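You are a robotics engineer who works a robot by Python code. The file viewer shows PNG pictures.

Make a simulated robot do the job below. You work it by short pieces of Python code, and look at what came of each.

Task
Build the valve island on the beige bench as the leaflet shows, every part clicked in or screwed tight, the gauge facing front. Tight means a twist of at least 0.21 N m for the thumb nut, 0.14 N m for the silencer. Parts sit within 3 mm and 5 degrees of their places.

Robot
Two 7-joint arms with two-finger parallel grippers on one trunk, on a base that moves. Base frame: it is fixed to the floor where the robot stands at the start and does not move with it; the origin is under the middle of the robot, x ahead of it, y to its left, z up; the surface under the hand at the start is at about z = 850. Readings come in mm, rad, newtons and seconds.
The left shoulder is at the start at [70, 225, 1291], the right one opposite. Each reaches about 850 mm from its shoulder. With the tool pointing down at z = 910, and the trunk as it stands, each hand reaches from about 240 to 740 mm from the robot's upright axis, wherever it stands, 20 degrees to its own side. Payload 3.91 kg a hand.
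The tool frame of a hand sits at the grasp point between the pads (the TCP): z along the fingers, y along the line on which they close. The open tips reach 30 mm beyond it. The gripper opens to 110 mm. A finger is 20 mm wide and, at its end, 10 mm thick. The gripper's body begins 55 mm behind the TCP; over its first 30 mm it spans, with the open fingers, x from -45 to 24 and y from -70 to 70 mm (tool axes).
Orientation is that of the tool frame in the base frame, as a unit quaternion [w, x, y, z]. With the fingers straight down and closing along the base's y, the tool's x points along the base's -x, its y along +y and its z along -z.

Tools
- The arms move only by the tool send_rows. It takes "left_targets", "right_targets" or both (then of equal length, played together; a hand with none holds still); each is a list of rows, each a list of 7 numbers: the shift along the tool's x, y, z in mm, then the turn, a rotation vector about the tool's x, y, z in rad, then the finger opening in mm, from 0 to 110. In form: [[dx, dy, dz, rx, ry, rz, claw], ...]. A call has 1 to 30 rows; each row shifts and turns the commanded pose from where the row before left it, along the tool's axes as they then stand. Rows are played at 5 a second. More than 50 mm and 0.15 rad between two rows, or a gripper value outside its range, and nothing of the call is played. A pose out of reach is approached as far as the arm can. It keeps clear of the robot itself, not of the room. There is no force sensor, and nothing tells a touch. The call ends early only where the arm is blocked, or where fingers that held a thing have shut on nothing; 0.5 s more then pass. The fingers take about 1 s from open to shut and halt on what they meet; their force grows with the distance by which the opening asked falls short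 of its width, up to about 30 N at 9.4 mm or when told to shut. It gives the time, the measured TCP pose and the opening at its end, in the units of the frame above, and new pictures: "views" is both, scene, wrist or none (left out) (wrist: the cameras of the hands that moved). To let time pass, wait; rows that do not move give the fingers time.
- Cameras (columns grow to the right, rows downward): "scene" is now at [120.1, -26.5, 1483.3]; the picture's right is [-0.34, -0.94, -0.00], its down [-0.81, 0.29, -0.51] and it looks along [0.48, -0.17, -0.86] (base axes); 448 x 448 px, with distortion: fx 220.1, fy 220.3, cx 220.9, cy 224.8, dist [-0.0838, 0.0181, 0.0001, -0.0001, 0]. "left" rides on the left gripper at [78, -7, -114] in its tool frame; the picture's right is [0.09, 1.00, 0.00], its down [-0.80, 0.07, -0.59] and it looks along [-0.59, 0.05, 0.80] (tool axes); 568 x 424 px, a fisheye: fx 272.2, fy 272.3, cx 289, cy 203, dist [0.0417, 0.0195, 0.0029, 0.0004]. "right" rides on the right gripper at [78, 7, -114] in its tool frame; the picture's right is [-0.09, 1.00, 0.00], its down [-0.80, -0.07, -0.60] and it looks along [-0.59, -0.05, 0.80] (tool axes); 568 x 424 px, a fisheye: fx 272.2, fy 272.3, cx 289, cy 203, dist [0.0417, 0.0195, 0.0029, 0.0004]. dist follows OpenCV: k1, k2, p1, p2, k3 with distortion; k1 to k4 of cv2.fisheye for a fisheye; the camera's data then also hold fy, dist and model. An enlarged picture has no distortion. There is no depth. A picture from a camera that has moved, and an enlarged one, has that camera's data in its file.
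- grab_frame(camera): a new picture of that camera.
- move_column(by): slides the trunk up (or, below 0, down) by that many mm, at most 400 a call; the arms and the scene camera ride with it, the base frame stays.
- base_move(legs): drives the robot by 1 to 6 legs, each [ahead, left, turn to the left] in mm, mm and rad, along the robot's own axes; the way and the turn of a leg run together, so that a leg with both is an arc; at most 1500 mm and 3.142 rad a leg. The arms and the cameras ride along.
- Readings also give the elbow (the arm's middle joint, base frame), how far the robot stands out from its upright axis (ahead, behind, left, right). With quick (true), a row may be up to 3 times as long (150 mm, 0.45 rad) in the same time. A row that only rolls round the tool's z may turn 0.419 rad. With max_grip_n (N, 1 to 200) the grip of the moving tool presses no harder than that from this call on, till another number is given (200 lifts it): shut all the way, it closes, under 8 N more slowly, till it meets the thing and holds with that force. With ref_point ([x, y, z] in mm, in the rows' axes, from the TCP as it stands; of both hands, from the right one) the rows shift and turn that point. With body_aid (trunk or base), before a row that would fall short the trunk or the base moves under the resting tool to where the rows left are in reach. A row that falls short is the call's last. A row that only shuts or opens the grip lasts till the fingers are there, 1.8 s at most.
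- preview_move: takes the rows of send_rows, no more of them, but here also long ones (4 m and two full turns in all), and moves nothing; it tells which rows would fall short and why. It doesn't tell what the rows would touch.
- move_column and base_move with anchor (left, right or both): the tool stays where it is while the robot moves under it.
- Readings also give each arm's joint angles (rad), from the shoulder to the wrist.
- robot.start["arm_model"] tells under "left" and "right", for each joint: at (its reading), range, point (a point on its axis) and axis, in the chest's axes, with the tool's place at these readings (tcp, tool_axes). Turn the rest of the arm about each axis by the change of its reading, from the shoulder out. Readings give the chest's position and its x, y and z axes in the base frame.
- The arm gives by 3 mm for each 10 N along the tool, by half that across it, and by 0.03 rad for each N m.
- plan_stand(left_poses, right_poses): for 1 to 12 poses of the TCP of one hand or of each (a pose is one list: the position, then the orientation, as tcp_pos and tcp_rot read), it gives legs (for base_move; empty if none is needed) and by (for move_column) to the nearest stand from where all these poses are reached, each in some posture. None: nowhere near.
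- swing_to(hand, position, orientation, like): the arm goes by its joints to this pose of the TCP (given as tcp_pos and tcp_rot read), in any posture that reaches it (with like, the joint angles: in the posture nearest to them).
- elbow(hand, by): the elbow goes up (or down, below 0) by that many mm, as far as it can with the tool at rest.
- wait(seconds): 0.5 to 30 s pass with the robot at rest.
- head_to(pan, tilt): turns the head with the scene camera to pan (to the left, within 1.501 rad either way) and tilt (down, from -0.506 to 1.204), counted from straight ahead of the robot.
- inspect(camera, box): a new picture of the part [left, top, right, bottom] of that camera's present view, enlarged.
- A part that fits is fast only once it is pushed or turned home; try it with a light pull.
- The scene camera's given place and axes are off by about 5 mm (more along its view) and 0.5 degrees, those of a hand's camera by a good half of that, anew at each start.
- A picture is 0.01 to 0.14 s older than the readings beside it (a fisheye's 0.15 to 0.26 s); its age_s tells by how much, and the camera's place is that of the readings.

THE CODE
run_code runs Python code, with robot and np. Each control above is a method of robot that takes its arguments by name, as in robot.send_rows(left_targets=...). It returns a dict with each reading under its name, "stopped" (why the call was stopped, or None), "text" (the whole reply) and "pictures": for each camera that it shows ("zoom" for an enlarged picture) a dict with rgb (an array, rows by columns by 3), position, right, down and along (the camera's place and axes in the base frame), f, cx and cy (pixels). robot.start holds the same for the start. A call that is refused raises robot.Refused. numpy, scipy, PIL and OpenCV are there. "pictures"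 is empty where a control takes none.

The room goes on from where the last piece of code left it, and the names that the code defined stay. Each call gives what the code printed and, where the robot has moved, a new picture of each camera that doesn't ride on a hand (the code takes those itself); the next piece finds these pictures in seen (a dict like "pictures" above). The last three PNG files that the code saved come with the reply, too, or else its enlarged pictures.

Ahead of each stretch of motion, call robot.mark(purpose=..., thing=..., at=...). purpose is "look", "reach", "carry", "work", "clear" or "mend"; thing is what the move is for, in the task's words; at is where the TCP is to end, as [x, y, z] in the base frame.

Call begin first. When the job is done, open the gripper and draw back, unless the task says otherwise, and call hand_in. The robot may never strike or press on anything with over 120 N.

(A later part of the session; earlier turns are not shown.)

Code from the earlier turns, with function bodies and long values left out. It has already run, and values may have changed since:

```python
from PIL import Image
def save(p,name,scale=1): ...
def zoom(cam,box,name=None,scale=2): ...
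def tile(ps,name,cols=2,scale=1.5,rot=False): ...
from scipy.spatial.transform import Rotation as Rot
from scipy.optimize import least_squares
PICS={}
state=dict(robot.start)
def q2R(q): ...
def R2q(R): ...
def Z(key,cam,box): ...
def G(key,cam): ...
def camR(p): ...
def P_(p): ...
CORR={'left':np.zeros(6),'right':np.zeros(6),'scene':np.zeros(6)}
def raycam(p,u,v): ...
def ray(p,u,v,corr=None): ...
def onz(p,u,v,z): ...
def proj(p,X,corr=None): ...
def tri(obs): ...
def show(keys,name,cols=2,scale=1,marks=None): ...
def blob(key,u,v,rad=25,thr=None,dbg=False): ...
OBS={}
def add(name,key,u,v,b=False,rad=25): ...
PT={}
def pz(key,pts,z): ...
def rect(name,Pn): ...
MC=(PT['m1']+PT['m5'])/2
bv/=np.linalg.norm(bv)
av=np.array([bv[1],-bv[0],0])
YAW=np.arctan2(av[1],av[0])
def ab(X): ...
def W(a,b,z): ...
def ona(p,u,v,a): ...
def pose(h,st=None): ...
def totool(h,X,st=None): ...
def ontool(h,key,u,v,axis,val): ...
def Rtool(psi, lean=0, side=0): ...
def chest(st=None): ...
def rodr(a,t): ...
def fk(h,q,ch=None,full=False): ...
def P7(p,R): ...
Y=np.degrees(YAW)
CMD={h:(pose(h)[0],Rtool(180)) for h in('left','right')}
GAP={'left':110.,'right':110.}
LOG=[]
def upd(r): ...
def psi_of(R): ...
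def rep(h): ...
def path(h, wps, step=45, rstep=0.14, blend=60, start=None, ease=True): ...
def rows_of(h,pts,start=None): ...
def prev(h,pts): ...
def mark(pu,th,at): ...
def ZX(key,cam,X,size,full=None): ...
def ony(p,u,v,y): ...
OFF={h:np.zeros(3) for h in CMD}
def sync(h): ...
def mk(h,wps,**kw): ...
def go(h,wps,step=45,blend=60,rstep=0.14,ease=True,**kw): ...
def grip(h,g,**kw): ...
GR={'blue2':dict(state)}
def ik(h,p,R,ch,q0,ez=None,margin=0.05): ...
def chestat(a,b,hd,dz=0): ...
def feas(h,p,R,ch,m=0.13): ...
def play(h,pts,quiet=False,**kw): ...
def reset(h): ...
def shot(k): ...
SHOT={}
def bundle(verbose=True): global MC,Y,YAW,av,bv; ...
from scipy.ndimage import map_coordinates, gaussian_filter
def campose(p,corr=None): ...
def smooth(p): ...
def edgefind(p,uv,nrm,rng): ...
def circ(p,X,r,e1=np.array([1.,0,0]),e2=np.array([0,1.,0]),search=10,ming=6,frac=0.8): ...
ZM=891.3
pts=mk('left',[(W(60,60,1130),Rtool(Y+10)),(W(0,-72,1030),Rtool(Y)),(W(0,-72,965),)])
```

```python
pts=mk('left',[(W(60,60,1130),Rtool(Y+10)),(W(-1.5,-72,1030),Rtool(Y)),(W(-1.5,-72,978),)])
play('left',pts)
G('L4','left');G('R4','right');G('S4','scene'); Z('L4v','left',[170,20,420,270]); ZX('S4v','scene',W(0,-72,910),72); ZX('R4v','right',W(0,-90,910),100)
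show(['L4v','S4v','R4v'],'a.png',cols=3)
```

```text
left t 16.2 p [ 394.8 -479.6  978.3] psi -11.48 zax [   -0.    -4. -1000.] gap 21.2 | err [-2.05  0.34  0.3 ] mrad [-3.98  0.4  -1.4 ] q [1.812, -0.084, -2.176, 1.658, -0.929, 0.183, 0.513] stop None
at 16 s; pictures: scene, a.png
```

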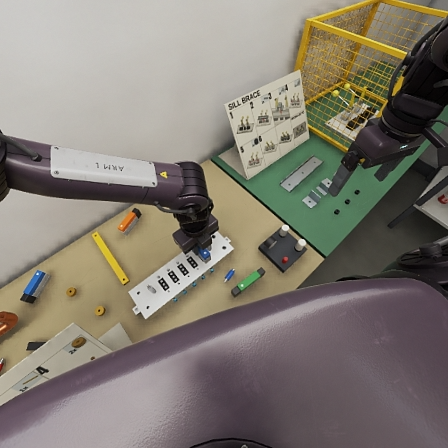

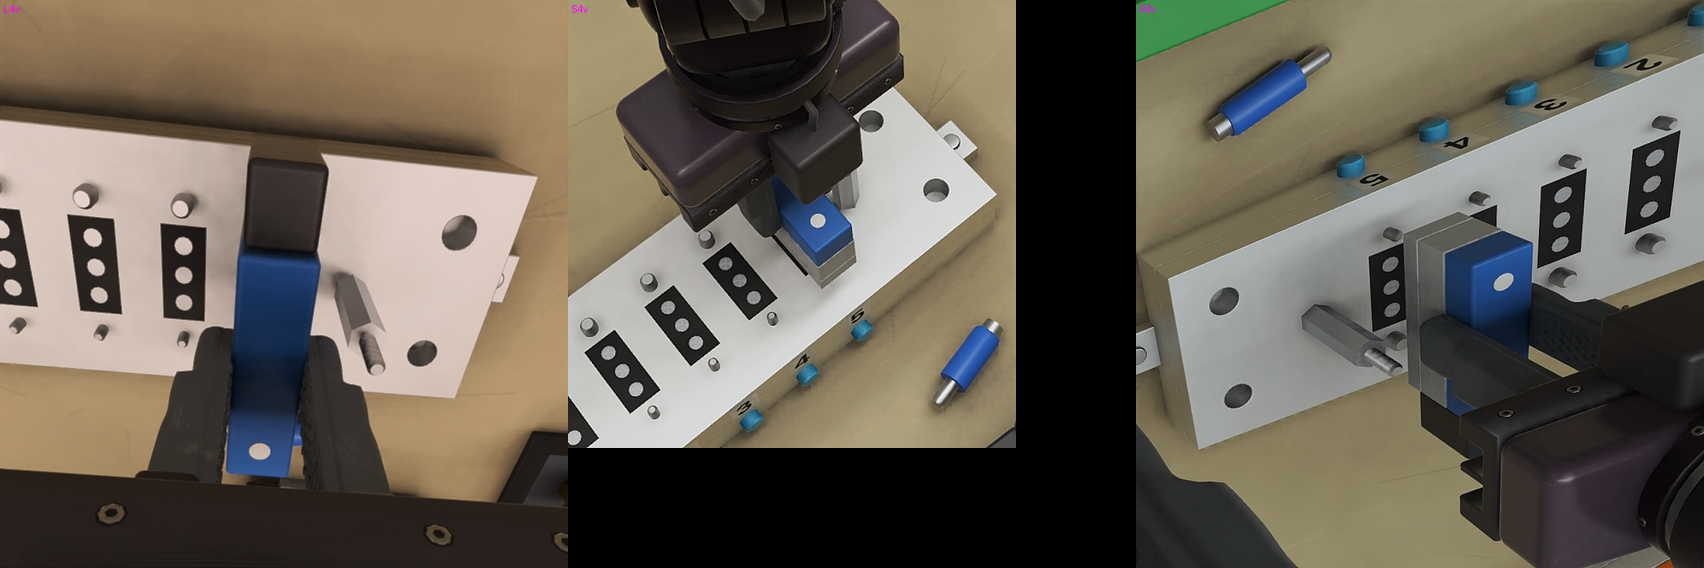

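```python
FEAT=[(a,b,3.46) for b in(72,36,0,-36,-72) for a in(-12,0,12)]+[(26.8,144.7,4.63),(-27.2,144.7,4.63),(26.8,-144.7,6.78),(-27.2,-144.7,6.78)]
REG={}
def register(keys,search=14,verbose=True,skip=()):
    keys=[keys] if isinstance(keys,str) else keys; sh=shot(keys[0]); cam=sh[0]
    for it,se in enumerate((search,4)):
        ob=[]
        for k in keys:
            for a,b,r_ in FEAT:
                if b in skip: continue
                c=circ(k,W(a,b,ZM),r_,search=se)
                if c: ob.append((k,W(a,b,ZM),np.array(c[:2])))
        if len(ob)<2: print('register: too few',keys,len(ob)); return
        f=lambda x:np.r_[np.concatenate([(proj(k,X,CORR[cam]+x)-uv)/0.3 for k,X,uv in ob]),x/np.array([1.2,1.2,1.2,.002,.002,.002])]
        s=least_squares(f,SHOT.get(sh,np.zeros(6)),x_scale=[1,1,1,.002,.002,.002],loss='soft_l1',f_scale=2); SHOT[sh]=s.x
    REG[sh]=ob
    if verbose: print('reg',keys,len(ob),'rms px %.2f'%(np.sqrt(np.mean(s.fun[:-6]**2))*.3),s.x*[1,1,1,1e3,1e3,1e3])
Z('L4w','left',[60,20,300,260])
register(['L4v','L4w']);register('S4v');register('R4v')
def dotfind(keys,X,r=3.0,search=22):
    ob=[]
    for k in keys:
        c=circ(k,X,r,search=search)
        if c: ob.append((k,*c[:2]))
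        print(k,c and np.round(c,2))
    return ob
p,R=pose('left'); ob=dotfind(['L4v','S4v','R4v'],p+R@[-25,0,10],3.5); X,e=tri(ob); print(ab(X),e,totool('left',X))
for pr in((0,1),(0,2),(1,2)): print(ab(tri([ob[i] for i in pr])[0]))
print(pz('L1b2',[OBS['b2dot']['L1b2'],(243.5,526),(275,184),(275,191)],897.5))
```

```text
reg ['L4v', 'L4w'] 22 rms px 0.20 [-1.51  0.67 -0.57 -0.67 -1.08  1.93]
reg ['S4v'] 11 rms px 0.03 [-0.04 -0.12 -0.4   0.02 -0.11  0.41]
reg ['R4v'] 11 rms px 0.20 [-0.07  0.53 -0.26 -0.87  1.37 -0.77]
L4v [259.24 451.06   0.01   1.  ]
S4v [249.48 220.25  -0.01   1.  ]
R4v [367.16 281.53   0.02   1.  ]
[-29.06 -70.94 967.41] [0.33, 0.46, 0.24] [-25.48  -1.14  10.88]
[-29.12 -70.82 967.52]
[-29.12 -71.24 967.6 ]
[-28.62 -70.68 966.63]
[[429.03 350.25 897.5 ]
 [429.31 339.15 897.5 ]
 [428.8  415.42 897.5 ]
 [428.93 414.15 897.5 ]]
at 16 s; pictures: 128_zoom.png
```

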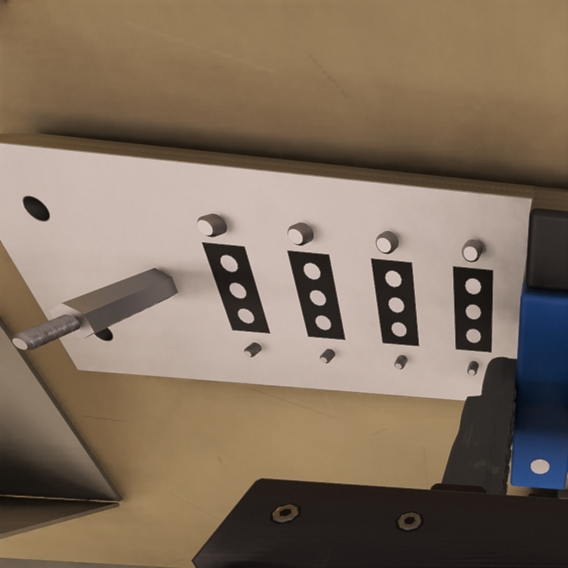

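```python
AUTO={}
def autodet(keys,search=8):
    for k in keys:
        for i,(a,b,r_) in enumerate(FEAT):
            c=circ(k,W(a,b,ZM),r_,search=search,frac=0.9)
            if c: AUTO[(k,i)]=c[:2]
autodet(['S0m1','S0m2','R0m1','R0m2','L0man','S3m1','S3m2','R3m1','R3m2','L4v','L4w','S4v','R4v']); print(len(AUTO))
for o in ob: add('held4',*o)
for n in('grdot','ordot','b1dot','b2dot'):
    for k in OBS[n]:
        c=circ(k,PT[n],3.5,search=6)
        if c: OBS[n][k]=c[:2]
def bundle2(verbose=True):
    global MC,av,bv,YAW,Y,ZM,FEAT
    names=[n for n in OBS if len({shot(k) for k in OBS[n]})>=2 and n not in('gun','hg','hp','hsF','hsB','m1','m2','m3','m4','m5')]
    X0=np.array([tri([(k,*uv) for k,uv in OBS[n].items()])[0] for n in names]); nf=len(FEAT)
    cams=['scene','left','right']; sig=np.array([[5,5,8,.009,.009,.009],[2,2,3,.004,.004,.004],[2,2,3,.004,.004,.004]])
    L=[(nf+i,k,uv,0.2 if(n.endswith('dot') or n.startswith('held')) else 0.9) for i,n in enumerate(names) for k,uv in OBS[n].items()]+[(i,k,uv,0.15) for (k,i),uv in AUTO.items()]
    shots=sorted({shot(l[1]) for l in L}); ns=len(shots)
    I,Cn,S,O,RR,UV,F,SG=map(np.array,zip(*[(i,cams.index(PICS[k]['cam']),shots.index(shot(k)),np.array(PICS[k]['position']),camR(PICS[k]),np.array(uv)-[PICS[k]['cx'],PICS[k]['cy']],PICS[k]['f'],sg) for i,k,uv,sg in L]))
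    old=np.array([shots[s][1]<12 for s in S]); dots=[nf+names.index(n) for n in names if n.endswith('dot')]; FA=np.array(FEAT)
    def unpack(x):
        C=x[:18].reshape(3,6);N=x[18:18+6*ns].reshape(-1,6);B=x[18+6*ns:31+6*ns];X=x[31+6*ns:].reshape(-1,3)
        A=FA[:,:2].copy(); A[15:]=np.sign(A[15:])*B[7:9]; c,s=np.cos(B[6]),np.sin(B[6])
        return C,N,B,np.r_[B[3:6]+np.c_[A[:,0]*c-A[:,1]*s,A[:,0]*s+A[:,1]*c,0*A[:,0]],X]
    def f(x):
        C,N,B,X=unpack(x)
        Xw=X[I].copy(); Xw[old]=Rot.from_rotvec([0,0,B[2]]).apply(Xw[old])+[B[0],B[1],0]
        c=C[Cn]+N[S]; v=Rot.from_rotvec(-c[:,3:]).apply(np.einsum('nji,nj->ni',RR,Xw-O)-c[:,:3])
        return np.r_[((v[:,:2]/v[:,2:]*(F*(1+B[10:13][Cn]))[:,None]+B[9]-UV)/SG[:,None]).ravel(),(C/sig).ravel(),(N/[.5,.5,.5,.001,.001,.001]).ravel(),B[:3]/[2,2,.003],B[10:13]/0.004,(X[dots,2]-X[dots,2].mean())/0.2]
    s=least_squares(f,np.r_[np.concatenate([CORR[c] for c in cams]),np.zeros(6*ns+3),MC,YAW,27,145,0,0,0,0,X0.ravel()],x_scale='jac',loss='soft_l1',f_scale=2)
    C,N,B,X=unpack(s.x)
    for j,c in enumerate(cams): CORR[c]=C[j]; print(c,CORR[c][:3],np.degrees(CORR[c][3:]))
    print('stand',B[:3]*[1,1,1000],'MC',B[3:6],np.degrees(B[6]),'holes',B[7:9],'pix',B[9],'f%',B[10:]*100,'cost',s.cost,len(I))
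    MC=B[3:6].copy();ZM=MC[2];YAW=B[6];Y=np.degrees(YAW);av=np.array([np.cos(YAW),np.sin(YAW),0]);bv=np.array([-av[1],av[0],0])
    for j,sh in enumerate(shots): SHOT[sh]=N[j]
    for i,n in enumerate(names): PT[n]=X[nf+i]
    if verbose:
        print({n:ab(PT[n]).round(1).tolist() for n in names})
        for sh in shots: print(sh,SHOT[sh]*[1,1,1,1e3,1e3,1e3])
    return B
B=bundle2()
```

```text
133
scene [-1.82 -5.26 -4.51] [-0.23 -0.34  0.12]
left [-0.44 -0.17 -4.43] [-0.02  0.18 -0.39]
right [-0.45 -1.02  3.88] [ 0.11  0.29 -0.11]
stand [ 0.58 -0.76  1.44] MC [ 412.16 -410.57  890.66] -11.29082959700439 holes [ 27.03 144.9 ] pix -0.34308399735353207 f% [-0.01 -0.12  0.1 ] cost 186.15541301114035 206
{'cBL': [49.3, 167.6, 890.2], 'cFL': [-49.4, 167.6, 890.1], 'cFLb': [-50.7, 166.7, 853.6], 'tL': [0.2, 106.1, 956.9], 'cFR': [-49.6, -167.0, 891.5], 'tR': [-0.3, -105.8, 957.5], 'grdot': [-156.1, -103.8, 896.9], 'silB': [-114.5, -337.8, 917.8], 'plug': [-185.4, -265.6, 897.2], 'ordot': [264.1, 74.1, 896.9], 'b1dot': [286.1, 372.0, 897.1], 'barN': [108.0, 164.0, 860.3], 'nut2': [181.1, 318.1, 866.6], 'b2dot': [-132.6, 750.1, 897.1], 'pB1': [27.9, 72.2, 897.0], 'pF1': [-29.1, 71.9, 900.2], 'cBR': [49.0, -167.3, 890.7], 'pB5': [27.9, -71.6, 897.5], 'pF5': [-28.0, -71.8, 897.7], 'nut1': [67.5, 269.2, 866.8], 'barF': [320.0, 167.7, 860.0], 'bs': [71.2, 430.7, 871.1], 'bc': [120.2, 475.9, 867.3], 'held4': [-29.2, -71.1, 966.9]}
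('left', 0.0) [-0.35 -0.48  0.55 -0.03  0.   -0.51]
('left', 4.5) [ 0.53 -0.55 -0.09  0.49  0.47  0.08]
('left', 12.5) [-0.02  0.48 -0.4  -0.41  0.56 -1.08]
('left', 16.2) [-0.15  0.54 -0.13 -0.06 -0.9   1.21]
('right', 0.0) [-0.12 -0.23  0.33  0.22  0.4   0.56]
('right', 12.5) [ 0.07 -0.02  0.08  0.81 -0.67 -0.  ]
('right', 16.2) [ 0.03  0.19 -0.32 -0.94  0.53 -0.7 ]
('scene', 0.0) [ 0.13  0.37 -0.22  0.27 -0.21 -0.05]
('scene', 12.5) [-0.53 -0.08  0.27 -0.15  0.85  0.55]
('scene', 16.2) [ 0.33 -0.32 -0.06 -0.16 -0.68 -0.47]
at 16 s; pictures: none, as the robot has not moved
```

```python
for k,p in PICS.items():
    if 'adj' not in p: p['cx']-=0.4;p['cy']-=0.4;p['adj']=1
def _store(key,cam,p):
    p=dict(p); p['cam']=cam; p['cx']-=0.4;p['cy']-=0.4;p['adj']=1
    p['st']={k:state[k] for k in state if k not in('pictures','text','arm_model')}; PICS[key]=p; return p
def Z(key,cam,box): return _store(key,cam,robot.inspect(camera=cam,box=[int(round(b)) for b in box])['pictures']['zoom'])
def G(key,cam): return _store(key,cam,robot.grab_frame(camera=cam)['pictures'][cam])
FEAT=FEAT[:15]+[(27,144.95,4.63),(-27,144.95,4.63),(27,-144.95,6.78),(-27,-144.95,6.78)]
def chroma(im,col):
    r,g,b=[im[...,i] for i in range(3)]
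    return {'blue':b-(r+g)/2,'green':g-(r+b)/2,'orange':r-(g+b)/2,'yellow':(r+g)/2-b}[col]
def centreline(key,C,u,col,xs,half=11):
    n=np.cross([0,0,1],u); ch=chroma(smooth(key),col); out=[]; ts=np.arange(-half-4,half+4.01,0.05)
    for x in xs:
        uv=proj(key,C+x*u+np.outer(ts,n)); pr=map_coordinates(ch,[uv[:,1],uv[:,0]],order=1,mode='nearest'); g=gaussian_filter(pr,5,order=1)
        m=len(ts)//2; l=ts[:m][g[:m].argmax()]; r_=ts[m:][g[m:].argmin()]; out.append((x,(l+r_)/2,r_-l))
    o=np.array(out); ok=np.abs(o[:,2]-np.median(o[:,2]))<0.5; k,c=np.polyfit(o[ok,0],o[ok,1],1)
    print('centreline n',ok.sum(),'width %.2f'%np.median(o[:,2]),'offset %.2f'%c,'yaw deg %.2f'%np.degrees(k),'res %.2f'%np.std(o[ok,1]-k*o[ok,0]-c)); return c,k
DOT=-26.6
def valve_measure(h,keys,col,dot_tool=(-26,0,10)):
    p,R=pose(h); ob=dotfind(keys,p+R@np.array(dot_tool),3.5)
    if len(ob)>1: X,e=tri(ob)
    else: X,e=onz(*ob[0],(p+R@np.array(dot_tool))[2]),None
    print('dot',ab(X),e,'tool',totool(h,X))
    C=X-DOT*av-[0,0,1.5]; c,k=centreline(keys[0],C,av,col,np.arange(-34,35,2.))
    print('centre',ab(C)+[0,-DOT*k,0],'via line',ab(C)[1]+c,'bottom above manifold %.1f'%(X[2]-46.3-ZM)); return ab(C)+[0,-DOT*k,1.5-46.3-ZM],k
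register(['L4v','L4w'],4);register('S4v',4);register('R4v',4)
m,k=valve_measure('left',['L4v','S4v','R4v'],'blue')
def boxpts(C,u,L,Wd,z0,z1):
    n=np.cross([0,0,1],u); return np.array([C+u*x*L/2+n*y*Wd/2+[0,0,z] for x in(-1,1) for y in(-1,1) for z in(z0,z1)])
ZX('S4z','scene',W(-25,-72,940),40); ZX('R4z','right',W(-10,-72,940),60)
u=av+k*bv; show(['S4z','R4z'],'a.png',scale=1.4,marks=boxpts(W(m[0],m[1],m[2]+ZM),u,76,22,0,46))
```

```text
reg ['L4v', 'L4w'] 22 rms px 0.13 [-0.14  0.63 -0.41  0.36 -0.95  1.27]
reg ['S4v'] 11 rms px 0.06 [-0.13 -0.02 -0.19  0.3  -0.06 -0.49]
reg ['R4v'] 11 rms px 0.14 [-0.08  0.46 -0.04 -0.57  0.41 -0.83]
L4v [259.22 451.07   0.03   1.  ]
S4v [249.51 220.23  -0.01   1.  ]
R4v [367.15 281.53   0.02   1.  ]
dot [-29.11 -71.04 966.89] [0.27, 0.37, 0.17] tool [-25.6   -0.01  11.4 ]
centreline n 26 width 21.70 offset -0.23 yaw deg 0.05 res 0.05
centre [ -2.51 -71.02 965.39] via line -71.27109577395794 bottom above manifold 29.9
at 16 s; pictures: a.png
```

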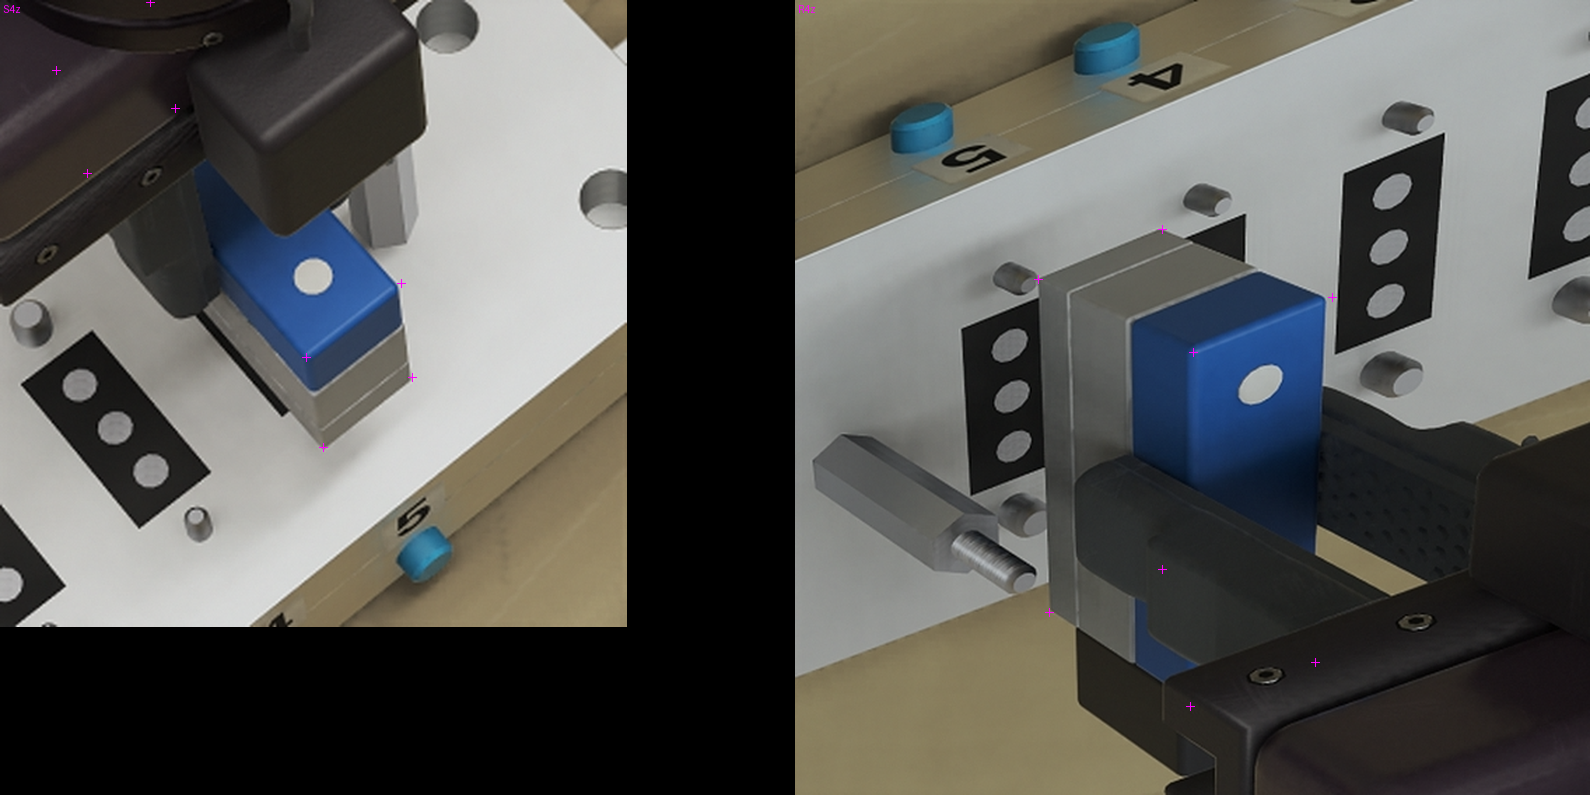

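```python
def relpts(h,da=0,db=0,dz=0,dyaw=0,n=1,g=None,start=None,rv=None):
    p,R=start or CMD[h]; g1=GAP[h] if g is None else g; rv=np.array([0,0,dyaw])+(0 if rv is None else np.array(rv))
    return [(p+(da*av+db*bv+[0,0,dz])*(i/n),Rot.from_rotvec(rv*i/n).as_matrix()@R,g1) for i in range(1,n+1)]
def rel(h,da=0,db=0,dz=0,dyaw=0,n=1,g=None,rv=None,**kw): return play(h,relpts(h,da,db,dz,dyaw,n,g,rv=rv),**kw)
cnt=[5]
def look(h,b,z=910,other=True,skip=()):
    i=cnt[0];cnt[0]+=1; o='right' if h=='left' else 'left'
    Z(f'H{i}',h,[170,20,420,270]); Z(f'H{i}w',h,[60,20,300,260]); Z(f'H{i}x',h,[280,20,520,260]); register([f'H{i}',f'H{i}w',f'H{i}x'],skip=skip)
    ZX(f'S{i}','scene',W(0,b,z),72); register(f'S{i}',6,skip=skip); ks=[f'H{i}',f'S{i}']
    if other: ZX(f'O{i}',o,W(0,b-15,z),100); register(f'O{i}',8,skip=skip); ks.append(f'O{i}')
    return ks
rel('left',2.5,-0.7,-20,n=2)
ks=look('left',-72); m,k=valve_measure('left',ks,'blue')
```

```text
left t 17.2 p [ 397.7 -477.9  958.1] psi -11.48 zax [    2.    -2. -1000.] gap 21.2 | err [-1.47  3.21  0.1 ] mrad [-2.19 -1.79 -1.4 ] q [1.766, -0.098, -2.208, 1.616, -0.908, 0.161, 0.49] stop None
reg ['H5', 'H5w', 'H5x'] 22 rms px 0.10 [ 0.01  0.25 -0.1  -1.06  1.43  0.99]
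reg ['S5'] 11 rms px 0.07 [-0.12 -0.1   0.08  0.22 -0.02 -0.32]
reg ['O5'] 9 rms px 1.24 [ 0.05  0.62 -0.3  -1.4   0.28 -1.13]
H5 [259.23 451.09   0.04   1.  ]
S5 [253.16 232.84  -0.01   1.  ]
O5 [331.52 272.19  -0.01   1.  ]
dot [-25.8  -69.88 946.84] [0.08, 0.11, 0.04] tool [-24.82   1.08  11.2 ]
centreline n 25 width 21.70 offset 0.05 yaw deg 0.03 res 0.05
centre [  0.8  -69.87 945.34] via line -69.82796840793044 bottom above manifold 9.9
at 17 s; pictures: scene, 136_zoom.png, 138_zoom.png, 140_zoom.png
```

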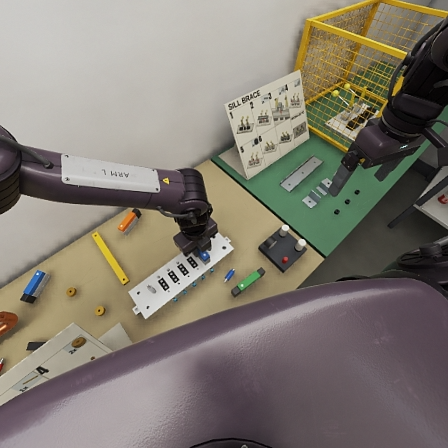

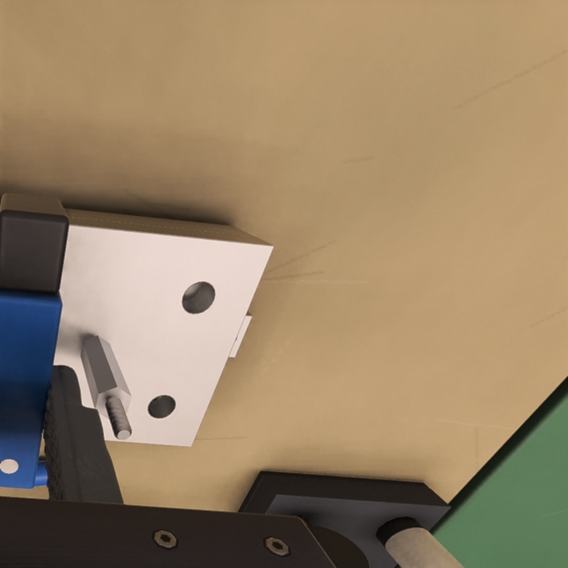

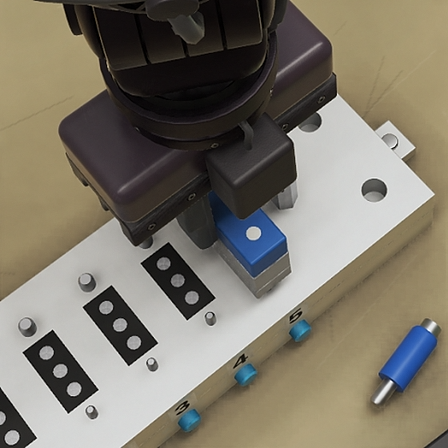

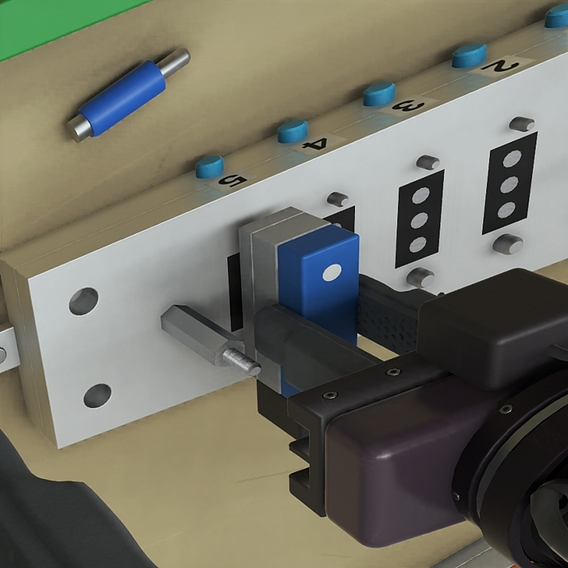

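```python
rel('left',-0.8,-2.05,-1.5,n=1)
ks=look('left',-72); m,k=valve_measure('left',ks,'blue'); show(ks[1:2],'a.png',scale=0.6)
```

```text
left t 17.7 p [ 396.3 -480.9  957.3] psi -11.48 zax [    2.    -2. -1000.] gap 21.2 | err [-1.68  2.07  0.8 ] mrad [-2.19 -1.79 -1.4 ] q [1.765, -0.103, -2.206, 1.613, -0.909, 0.162, 0.492] stop None
reg ['H6', 'H6w', 'H6x'] 22 rms px 0.10 [-0.89 -0.8  -1.67 -0.36  1.08  2.09]
reg ['S6'] 11 rms px 0.07 [-0.15 -0.06  0.05  0.16 -0.1  -0.44]
reg ['O6'] 9 rms px 1.31 [ 0.07  0.33 -0.46 -1.28  0.36 -1.32]
H6 [259.22 451.05   0.07   1.  ]
S6 [255.95 232.2    0.     1.  ]
O6 [330.04 272.71   0.     1.  ]
dot [-26.12 -70.63 946.73] [0.46, 0.62, 0.25] tool [-24.37  -1.38  10.51]
centreline n 25 width 21.65 offset 0.35 yaw deg 0.03 res 0.05
centre [  0.48 -70.62 945.23] via line -70.28202487006193 bottom above manifold 9.8
at 18 s; pictures: scene, a.png
```

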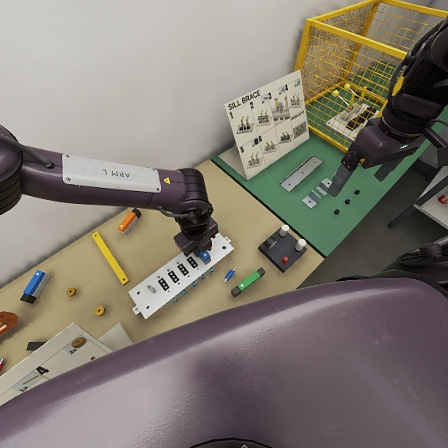

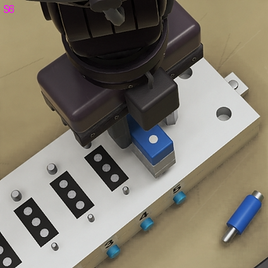

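```python
print([PICS[k]['age_s'] for k in ks],[PICS[k]['position'] for k in('H6','H6w','H6x')])
ks=look('left',-72); m,k=valve_measure('left',ks,'blue'); show(ks[1:2],'a.png',scale=0.3)
print([PICS[k]['age_s'] for k in ks],PICS[ks[0]]['position'])
```

```text
[0.229, 0.114, 0.239] [array([ 473.1, -489.1, 1071.2]), array([ 473.1, -489.1, 1071.2]), array([ 473.1, -489.1, 1071.2])]
reg ['H7', 'H7w', 'H7x'] 22 rms px 0.10 [-0.89 -0.8  -1.67 -0.34  1.11  2.07]
reg ['S7'] 11 rms px 0.07 [-0.15 -0.06  0.05  0.15 -0.1  -0.42]
reg ['O7'] 9 rms px 1.30 [-0.01  0.39 -0.56 -1.29  0.43 -1.29]
H7 [259.23 451.05   0.07   1.  ]
S7 [255.94 232.19  -0.     1.  ]
O7 [329.26 277.19   0.     1.  ]
dot [-26.12 -70.63 946.75] [0.45, 0.63, 0.26] tool [-24.36  -1.38  10.5 ]
centreline n 24 width 21.65 offset 0.34 yaw deg 0.04 res 0.04
centre [  0.48 -70.61 945.25] via line -70.28726575724653 bottom above manifold 9.8
[0.229, 0.114, 0.239] [ 473.1 -489.1 1071.2]
at 18 s; pictures: a.png
```

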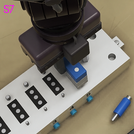

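```python
def wait(s=0.5,h=None):
    upd(robot.wait(seconds=s))
    if h: rep(h)
def hold(pts,n=2): return pts+[pts[-1]]*n
def rel(h,da=0,db=0,dz=0,dyaw=0,n=1,g=None,rv=None,hd=2,**kw): return play(h,hold(relpts(h,da,db,dz,dyaw,n,g,rv=rv),hd),**kw)
def tiny(): Image.new('RGB',(8,8)).save('a.png')
wait(0.5,'left')
ks=look('left',-72); m,k=valve_measure('left',ks,'blue'); tiny()
```

```text
left t 18.2 p [ 396.4 -480.7  957.3] psi -11.48 zax [    2.    -2. -1000.] gap 21.2 | err [-1.58  2.27  0.8 ] mrad [-2.19 -1.79 -1.4 ] q [1.765, -0.101, -2.206, 1.613, -0.908, 0.161, 0.492] stop None
reg ['H8', 'H8w', 'H8x'] 22 rms px 0.09 [ 0.5   0.05 -1.   -0.72  0.8   2.22]
reg ['S8'] 11 rms px 0.07 [-0.1  -0.06  0.02  0.15 -0.   -0.42]
reg ['O8'] 9 rms px 1.91 [-0.06  0.34 -0.53 -1.23  0.35 -1.18]
H8 [259.25 451.04   0.04   1.  ]
S8 [256.92 232.44   0.01   1.  ]
O8 [326.32 272.08   0.02   1.  ]
dot [-26.8  -71.56 946.58] [0.05, 0.1, 0.09] tool [-25.09  -0.24  10.67]
centreline n 25 width 21.65 offset -0.00 yaw deg 0.04 res 0.05
centre [ -0.2  -71.54 945.08] via line -71.55808844942166 bottom above manifold 9.6
at 18 s; pictures: scene, a.png
```

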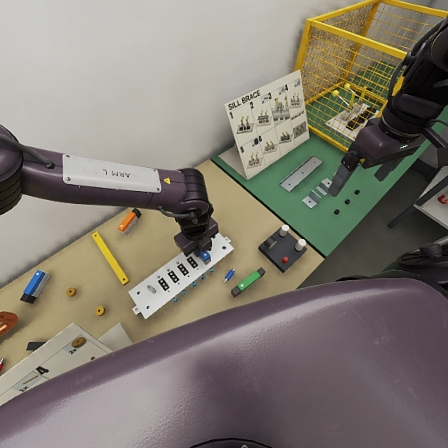

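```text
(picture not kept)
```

```python
play('left',hold(relpts('left',0.2,-0.5,-3,n=1)+relpts('left',0.2,-0.5,-10.5,n=3)[1:]))
ks=look('left',-72); m,k=valve_measure('left',ks,'blue'); tiny()
```

```text
left t 19.3 p [ 397.  -481.3  950.8] psi -11.36 zax [    8.    -1. -1000.] gap 21.2 | err [-1.08  2.19  4.8 ] mrad [-0.79 -7.96  0.59] q [1.747, -0.112, -2.217, 1.592, -0.904, 0.155, 0.485] stop None
reg ['H9', 'H9w', 'H9x'] 22 rms px 0.10 [-0.21  0.5   0.92 -0.54  0.75  1.61]
reg ['S9'] 10 rms px 0.06 [ 0.05 -0.05 -0.81  0.03  0.13 -0.49]
reg ['O9'] 8 rms px 0.09 [ 0.78  0.99 -0.23 -1.46  0.67 -0.19]
H9 [259.24 451.04   0.04   1.  ]
S9 [258.12 239.95   0.02   1.  ]
O9 [314.47 266.84   0.02   1.  ]
dot [-26.34 -72.23 940.21] [0.09, 0.07, 0.05] tool [-25.4   -0.05  10.39]
centreline n 27 width 21.65 offset 0.07 yaw deg 0.08 res 0.04
centre [  0.26 -72.2  938.71] via line -72.16013017612212 bottom above manifold 3.2
at 19 s; pictures: scene, a.png
```

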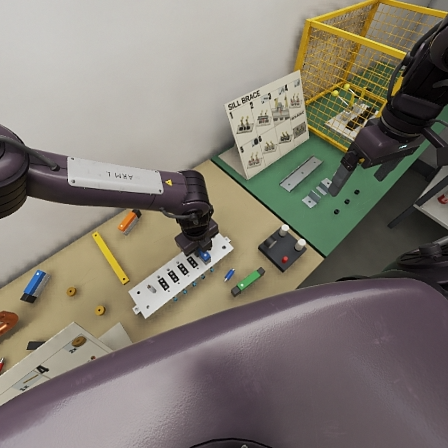

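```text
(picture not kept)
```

```python
mark('work','blue valve',W(0,-72,947))
rel('left',0,0,-5,n=2)
ks=look('left',-72); m,k=valve_measure('left',ks,'blue'); tiny()
```

```text
left t 20.2 p [ 397.5 -482.1  948.1] psi -11.48 zax [   -2.     0. -1000.] gap 21.2 | err [-0.58  1.39  7.1 ] mrad [ 0.2   1.99 -1.4 ] q [1.738, -0.112, -2.222, 1.58, -0.897, 0.159, 0.475] stop None
reg ['H10', 'H10w', 'H10x'] 22 rms px 0.10 [ 0.76 -0.25 -0.18 -0.67  1.27  0.84]
reg ['S10'] 10 rms px 0.06 [ 0.02 -0.04 -0.69  0.02  0.03 -0.49]
reg ['O10'] 8 rms px 0.08 [ 0.85  1.23 -0.14 -1.78  0.82 -0.06]
H10 [259.22 451.03   0.05   1.  ]
S10 [258.42 240.89   0.     1.  ]
O10 [308.78 265.2   -0.01   1.  ]
dot [-25.97 -72.48 937.08] [0.08, 0.07, 0.04] tool [-25.58  -0.45  11.07]
centreline n 31 width 21.60 offset 0.05 yaw deg 0.03 res 0.07
centre [  0.63 -72.47 935.58] via line -72.43175897313647 bottom above manifold 0.1
at 20 s; pictures: scene, a.png
```

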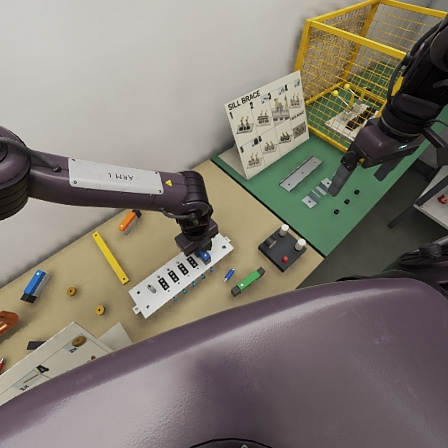

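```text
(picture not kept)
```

```python
rel('left',0,0,8.5,n=2)
ks=look('left',-72); m,k=valve_measure('left',ks,'blue'); tiny()
```

```text
left t 21.1 p [ 397.4 -482.2  948.1] psi -11.48 zax [   -2.     0. -1000.] gap 21.2 | err [-0.68  1.29 -1.4 ] mrad [ 0.2   1.99 -1.4 ] q [1.74, -0.108, -2.217, 1.588, -0.901, 0.154, 0.48] stop None
reg ['H11', 'H11w', 'H11x'] 22 rms px 0.10 [ 0.86 -0.29 -0.24 -0.59  0.78  0.39]
reg ['S11'] 11 rms px 0.07 [-0.11 -0.05  0.09  0.22 -0.03 -0.49]
reg ['O11'] 8 rms px 0.08 [ 0.88  1.16  0.79 -2.1  -0.61  0.87]
H11 [259.26 451.04   0.04   1.  ]
S11 [258.5  237.79   0.01   1.  ]
O11 [311.35 261.79   0.02   1.  ]
dot [-25.99 -72.53 937.08] [0.07, 0.08, 0.06] tool [-25.52  -0.52  11.07]
centreline n 30 width 21.60 offset 0.05 yaw deg 0.04 res 0.07
centre [  0.61 -72.51 935.58] via line -72.4747187558851 bottom above manifold 0.1
at 21 s; pictures: scene, a.png
```

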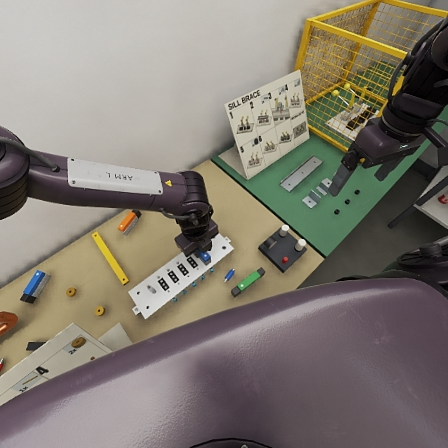

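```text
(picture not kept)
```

```python
DOT=-26.2
print('leaf',ab(tri([('S0',237,181),('R0',489,240),('S3',71.5,323)])[0]),'gun',ab(ona('S0gun',398,206,177)))
G('S11f','scene'); print(tri([('S0',155,165),('L0',295,221),('L3',190,3)]))
c,an=rect('black',pz('L0blk',[(331,456),(160,214),(235,161),(402,410)],866.7)); c2,an2=rect('black',pz('L3blk',[(283,152),(384,469),(314,481),(203,169)],866.7))
BK=(c+c2)/2; BKA=np.degrees(an+an2)/2; print(ab(BK),BKA)
def grid(x,y,z,s=12):
    g=np.stack(np.meshgrid(*[np.linspace(a,b,max(2,int((b-a)/s)+2)) for a,b in(x,y,z)],indexing='ij'),-1); m=np.ones(g.shape[:3],bool); m[1:-1,1:-1,1:-1]=False; return g[m]
def handpts(g):
    th=np.linspace(0,2*np.pi,20,endpoint=False)
    ring=np.array([[r*np.cos(t),r*np.sin(t),z] for t in th for r,z in((40,-115),(40,-135),(45,-155),(52,-175),(55,-195),(52,-215))])
    return np.r_[grid((-45,24),(-62,62),(-108,-55)),grid((40,100),(-22,22),(-150,-106)),grid((-10,10),(-g/2-19,g/2+19),(-80,-43)),grid((-10,10),(-g/2-14,g/2+14),(-43,30)),ring]
def segd(Pn,A,B):
    A=np.array(A,float);B=np.array(B,float); t=np.clip((Pn-A)@(B-A)/((B-A)@(B-A)),0,1); return np.linalg.norm(Pn-A-t[:,None]*(B-A),axis=1)
def boxd(Pn,lo,hi): return np.linalg.norm(np.maximum(0,np.maximum(np.array(lo)-Pn,Pn-np.array(hi))),axis=1)
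def obst(Pw):
    Q=ab(Pw); d={}
    d['gun']=np.min([segd(Q,(177,458,917),(177,458,1053))-14,segd(Q,(177,458,917),(177,700,917))-14,segd(Q,(177,458,1053),(177,720,1053))-14,boxd(Q,(112,635,850),(240,1200,995)),boxd(Q,(145,710,850),(210,1200,1110))],0)
    d2=segd(Q*[1,0,1],(-188,0,850),(-35,0,1117))-3; d['leaf']=np.hypot(np.maximum(d2,0),np.maximum(0,np.maximum(237-Q[:,1],Q[:,1]-662)))
    d['leaf']=np.minimum(d['leaf'],boxd(Q,(-120,237,850),(-5,662,990)))
    d['wall']=375-Q[:,0]
    return d
def clear(h,pts,q0=None,verbose=False):
    q=np.array(state[h+'_joint angles'] if q0 is None else q0); best={}; ch=chest(); ch=(ch[0]+pose(h)[0]-fk(h,state[h+'_joint angles'])[0],ch[1])
    for i,(p,R,g) in enumerate(pts):
        q,e,J=ik(h,p,R,ch,q,margin=0.02); dh=obst(handpts(g)@R.T+p)
        arm=np.r_[np.linspace(J[1],J[3],12),np.linspace(J[3],J[4],12),np.linspace(J[4],J[5],4)]; da=obst(arm)
        for k in dh:
            for nm,v in((k+'_hand',dh[k].min()),(k+'_arm',da[k].min()-52)):
                if v<best.get(nm,(1e9,))[0]: best[nm]=(round(float(v)),i)
        if e>3e-3: print('ik miss',i,round(e,3))
    print(best,'q',q,'elbow',ab(J[3]).round()); return q
for psi,ln in((BKA,12),(BKA+180,-15),(BKA+90,-8),(BKA+90,0)):
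    R=Rtool(psi,ln); tip=BK.copy(); tip[2]=855; p=tip-30*R[:,2]; g=95 if psi==BKA+90 else 40
    pts=path('left',[(W(0,-72,1020),None,g),(p+[0,0,90]-150*bv,R),(p+[0,0,60],),(p,)]); print(psi,ln); q=clear('left',pts)
    R2=Rtool(psi+Y-BKA,ln); clear('left',path('left',[(p+[0,0,60],R,g),(p+[0,0,130]-200*bv,R),(W(0,0,1030),R2),(W(0,0,895)-30*R2[:,2],)],start=(p,R)),q)
```

```text
leaf [ -37.15  239.   1117.28] gun [177.   455.99 988.35]
(array([677.3 ,   7.  , 990.99]), [7.95, 2.39, 9.35])
black c [588.52  16.44 866.7 ] sides [75.4  21.16 75.   21.24] dir01 deg -139.39
black c [587.09  16.14 866.7 ] sides [75.51 21.29 75.21 22.03] dir01 deg -139.58
[ 88.67 452.99 866.7 ] -139.48533583827174
-139.48533583827174 12
{'gun_hand': (19, 23), 'gun_arm': (59, 23), 'leaf_hand': (0, 22), 'leaf_arm': (40, 21), 'wall_hand': (221, 19), 'wall_arm': (246, 19)} q [-0.91  1.9  -0.07  1.95 -0.59 -0.33 -2.98] elbow [ -27.  538. 1388.]
ik miss 10 0.009
ik miss 11 0.039
ik miss 12 0.067
ik miss 13 0.094
ik miss 14 0.119
ik miss 15 0.142
ik miss 16 0.164
ik miss 17 0.185
ik miss 18 0.205
ik miss 19 0.224
ik miss 20 0.243
ik miss 21 0.263
ik miss 22 0.294
ik miss 23 0.355
ik miss 24 0.415
ik miss 25 0.449
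{'gun_hand': (19, 0), 'gun_arm': (64, 0), 'leaf_hand': (0, 0), 'leaf_arm': (41, 1), 'wall_hand': (221, 0), 'wall_arm': (253, 3)} q [-1.13  2.55  0.7   2.14 -0.63  0.17  0.22] elbow [  70.  366. 1440.]
40.51466416172826 -15
{'gun_hand': (20, 14), 'gun_arm': (68, 16), 'leaf_hand': (0, 15), 'leaf_arm': (34, 14), 'wall_hand': (231, 12), 'wall_arm': (245, 6)} q [ 1.76  1.54 -2.55  1.95 -0.82 -0.52 -0.01] elbow [ -82.  574. 1333.]
ik miss 20 0.046
ik miss 21 0.135
ik miss 22 0.185
ik miss 23 0.14
ik miss 24 0.084
ik miss 25 0.055
{'gun_hand': (22, 0), 'gun_arm': (72, 0), 'leaf_hand': (0, 0), 'leaf_arm': (34, 1), 'wall_hand': (231, 0), 'wall_arm': (212, 22)} q [ 1.09  0.33 -1.49  1.46 -1.45 -0.16  2.98] elbow [  61.  285. 1212.]
-49.48533583827174 -8
{'gun_hand': (23, 16), 'gun_arm': (48, 16), 'leaf_hand': (5, 16), 'leaf_arm': (28, 16), 'wall_hand': (210, 16), 'wall_arm': (251, 5)} q [ 1.89  1.78 -2.55  1.84 -0.8  -0.19 -1.89] elbow [-145.  594. 1314.]
{'gun_hand': (23, 0), 'gun_arm': (54, 0), 'leaf_hand': (8, 0), 'leaf_arm': (39, 0), 'wall_hand': (210, 4), 'wall_arm': (234, 18)} q [ 1.48  0.09 -2.    1.61 -1.27 -0.06  1.88] elbow [  74.  206. 1309.]
-49.48533583827174 0
{'gun_hand': (17, 13), 'gun_arm': (25, 16), 'leaf_hand': (20, 16), 'leaf_arm': (58, 16), 'wall_hand': (194, 12), 'wall_arm': (224, 12)} q [ 1.84  1.58 -2.54  1.8  -0.88 -0.15 -1.72] elbow [ -93.  579. 1331.]
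{'gun_hand': (17, 1), 'gun_arm': (33, 0), 'leaf_hand': (20, 0), 'leaf_arm': (66, 0), 'wall_hand': (194, 0), 'wall_arm': (224, 3)} q [ 1.47  0.23 -1.99  1.74 -1.15 -0.17  1.86] elbow [  85.  246. 1308.]
at 21 s; pictures: none, as the robot has not moved
```

```python
print(ab(pz('L3',[(222,143),(112,66),(85,35)],853)))
mark('clear','blue valve',W(0,-72,1010))
OFF['left']=np.array([-1,2,0.3])
p0,R0=CMD['left']
play('left',[(p0-[0,0,1.5],R0,28)]*2)
Rk=Rtool(BKA+90)
pts=mk('left',[(p0+OFF['left']+[0,0,40],None,28),(p0+OFF['left']+[0,0,75],None,30),(W(80,230,1015),Rk,90),(W(84,453,960),),(W(86,453,925),)])
clear('left',pts); prev('left',pts)
```

```text
[[ -7.11 319.78 853.  ]
 [-17.71 577.13 853.  ]
 [ -0.4  655.99 853.  ]]
left t 22.4 p [ 398.5 -480.8  948.1] psi -11.48 zax [   -2.     0. -1000.] gap 28.0 | err [0.42 2.69 0.1 ] mrad [ 0.2   1.99 -1.4 ] q [1.74, -0.108, -2.218, 1.588, -0.901, 0.155, 0.478] stop None
{'gun_hand': (20, 14), 'gun_arm': (43, 15), 'leaf_hand': (19, 15), 'leaf_arm': (67, 14), 'wall_hand': (195, 15), 'wall_arm': (228, 12)} q [ 2.07  1.75 -2.55  1.88 -1.13 -0.22 -1.76] elbow [-130.  592. 1311.]
every row is in reach
at 22 s; pictures: scene
```

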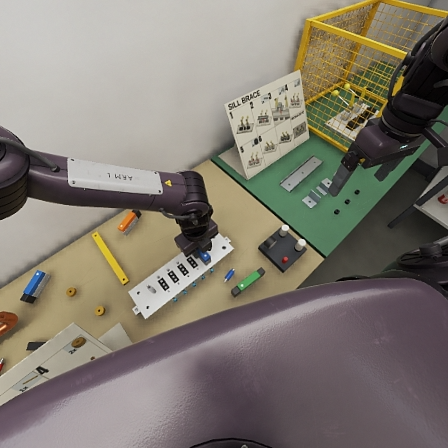

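```python
mark('reach','black blanking plate',[*BK[:2],884])
play('left',pts[:-3]); print(ab(state['left_elbow']))
assert state['left_elbow'][2]>1300
clear('left',pts[-3:])
play('left',hold(pts[-3:],1)); print(ab(state['left_elbow']))
G('L12','left'); ZX('L12k','left',BK,160); G('S12f','scene'); Z('S12','scene',[0,230,150,380])
show(['L12','L12k','S12'],'a.png',cols=3,marks=boxpts(BK,np.array([np.cos(np.radians(BKA)),np.sin(np.radians(BKA)),0]),76,22,-16,0))
```

```text
left t 26.5 p [574.1 -43.6 975. ] psi -49.65 zax [    2.    -1. -1000.] gap 90.6 | err [2.9  0.86 0.24] mrad [-0.84 -1.82 -2.81] q [1.826, 1.623, -2.204, 2.051, -1.234, -0.185, -1.482] stop None
[-101.09  585.72 1337.2 ]
{'gun_hand': (20, 1), 'gun_arm': (43, 2), 'leaf_hand': (19, 2), 'leaf_arm': (67, 1), 'wall_hand': (195, 2), 'wall_arm': (229, 2)} q [ 1.77  1.68 -2.3   1.88 -1.06 -0.18 -1.71] elbow [-119.  592. 1328.]
left t 27.8 p [587.6  16.1 925.4] psi -49.54 zax [    1.    -3. -1000.] gap 90.6 | err [1.41 1.28 0.7 ] mrad [-2.65 -0.98 -0.99] q [1.641, 1.679, -2.187, 1.887, -1.044, -0.169, -1.717] stop None
[-120.8   589.43 1334.9 ]
at 28 s; pictures: scene, a.png
```

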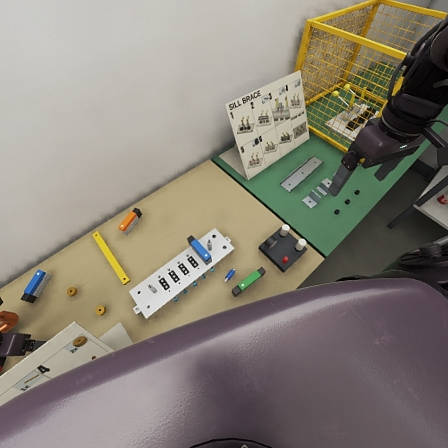

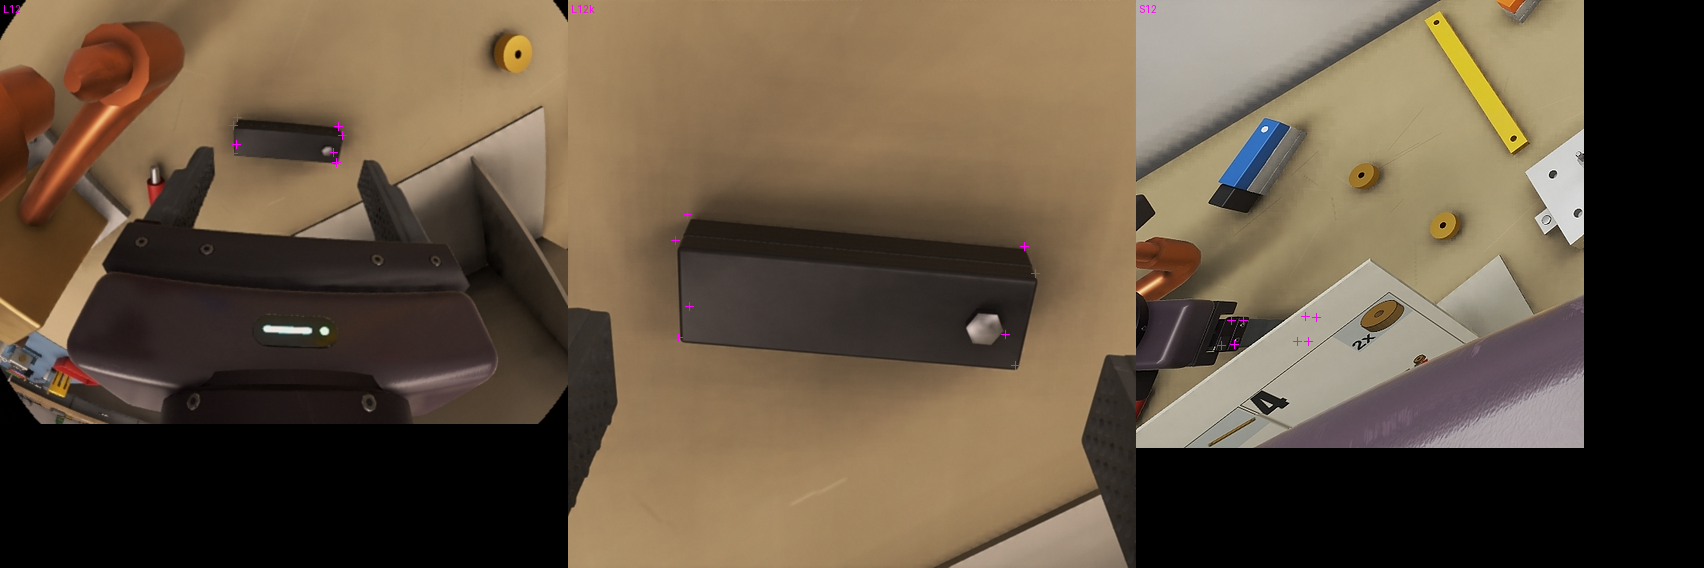

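```python
c,an=rect('black',pz('L12k',[(110,249),(469,281),(448,370),(113,342)],866.7)); sync('left')
pts=mk('left',[([c[0],c[1],884.5],Rtool(np.degrees(an)+90),86)],step=25); pts.append((*pts[-1][:2],0))
play('left',pts); GR['black']=dict(state)
Z('L13k','left',[170,50,410,290]); show(['L13k'],'a.png')
```

```text
black c [586.51  17.01 866.7 ] sides [76.05 21.42 75.82 21.41] dir01 deg -139.39
left t 30.0 p [585.9  15.2 885.4] psi -49.54 zax [    2.     4. -1000.] gap 75.4 | err [ 0.8  -0.53  1.6 ] mrad [ 3.63 -1.67 -2.68] q [1.548, 1.576, -2.26, 1.815, -0.873, -0.162, -1.7] stop None
at 30 s; pictures: scene, a.png
```

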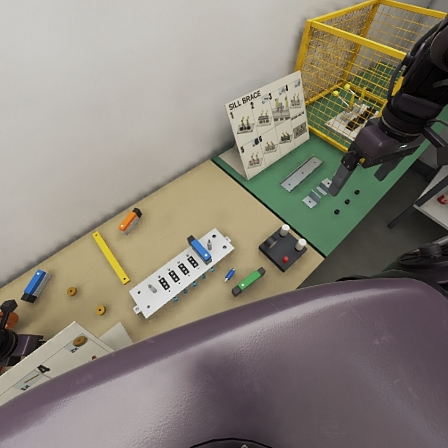

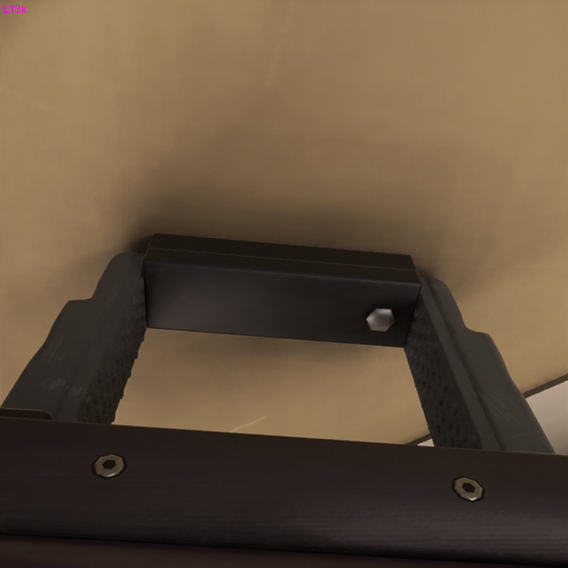

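```python
mark('carry','black blanking plate',W(0,0,925))
OFF['left']=np.array([0,1,0.5])
pts=mk('left',[(W(85,450,950),),(W(85,330,1000),Rtool(-35)),(W(0,0,1015),Rtool(Y+85)),(W(0,0,938),Rtool(Y+90))])
clear('left',pts); r=prev('left',pts); assert 'every row is in reach' in r['text']
play('left',hold(pts))
ks=look('left',0,905); show(ks,'a.png',cols=3)
```

```text
{'gun_hand': (21, 1), 'gun_arm': (35, 0), 'leaf_hand': (17, 0), 'leaf_arm': (67, 1), 'wall_hand': (191, 3), 'wall_arm': (228, 3)} q [ 1.4   0.25 -1.87  1.73 -1.26 -0.22  1.82] elbow [  83.  258. 1290.]
every row is in reach
left t 35.7 p [ 412.1 -410.8  935.3] psi 78.56 zax [    4.    -5. -1000.] gap 75.4 | err [-0.06  0.77 -2.2 ] mrad [-4.64 -3.81 -2.7 ] q [1.517, 0.229, -2.0, 1.777, -1.143, -0.148, 1.885] stop None
reg ['H12', 'H12w', 'H12x'] 18 rms px 0.03 [ 2.12 -0.01  0.61  0.27  0.56  0.54]
reg ['S12'] 7 rms px 0.05 [-0.05 -0.02  0.01  0.31 -0.1  -0.38]
register: too few ['O12'] 0
at 36 s; pictures: scene, a.png
```

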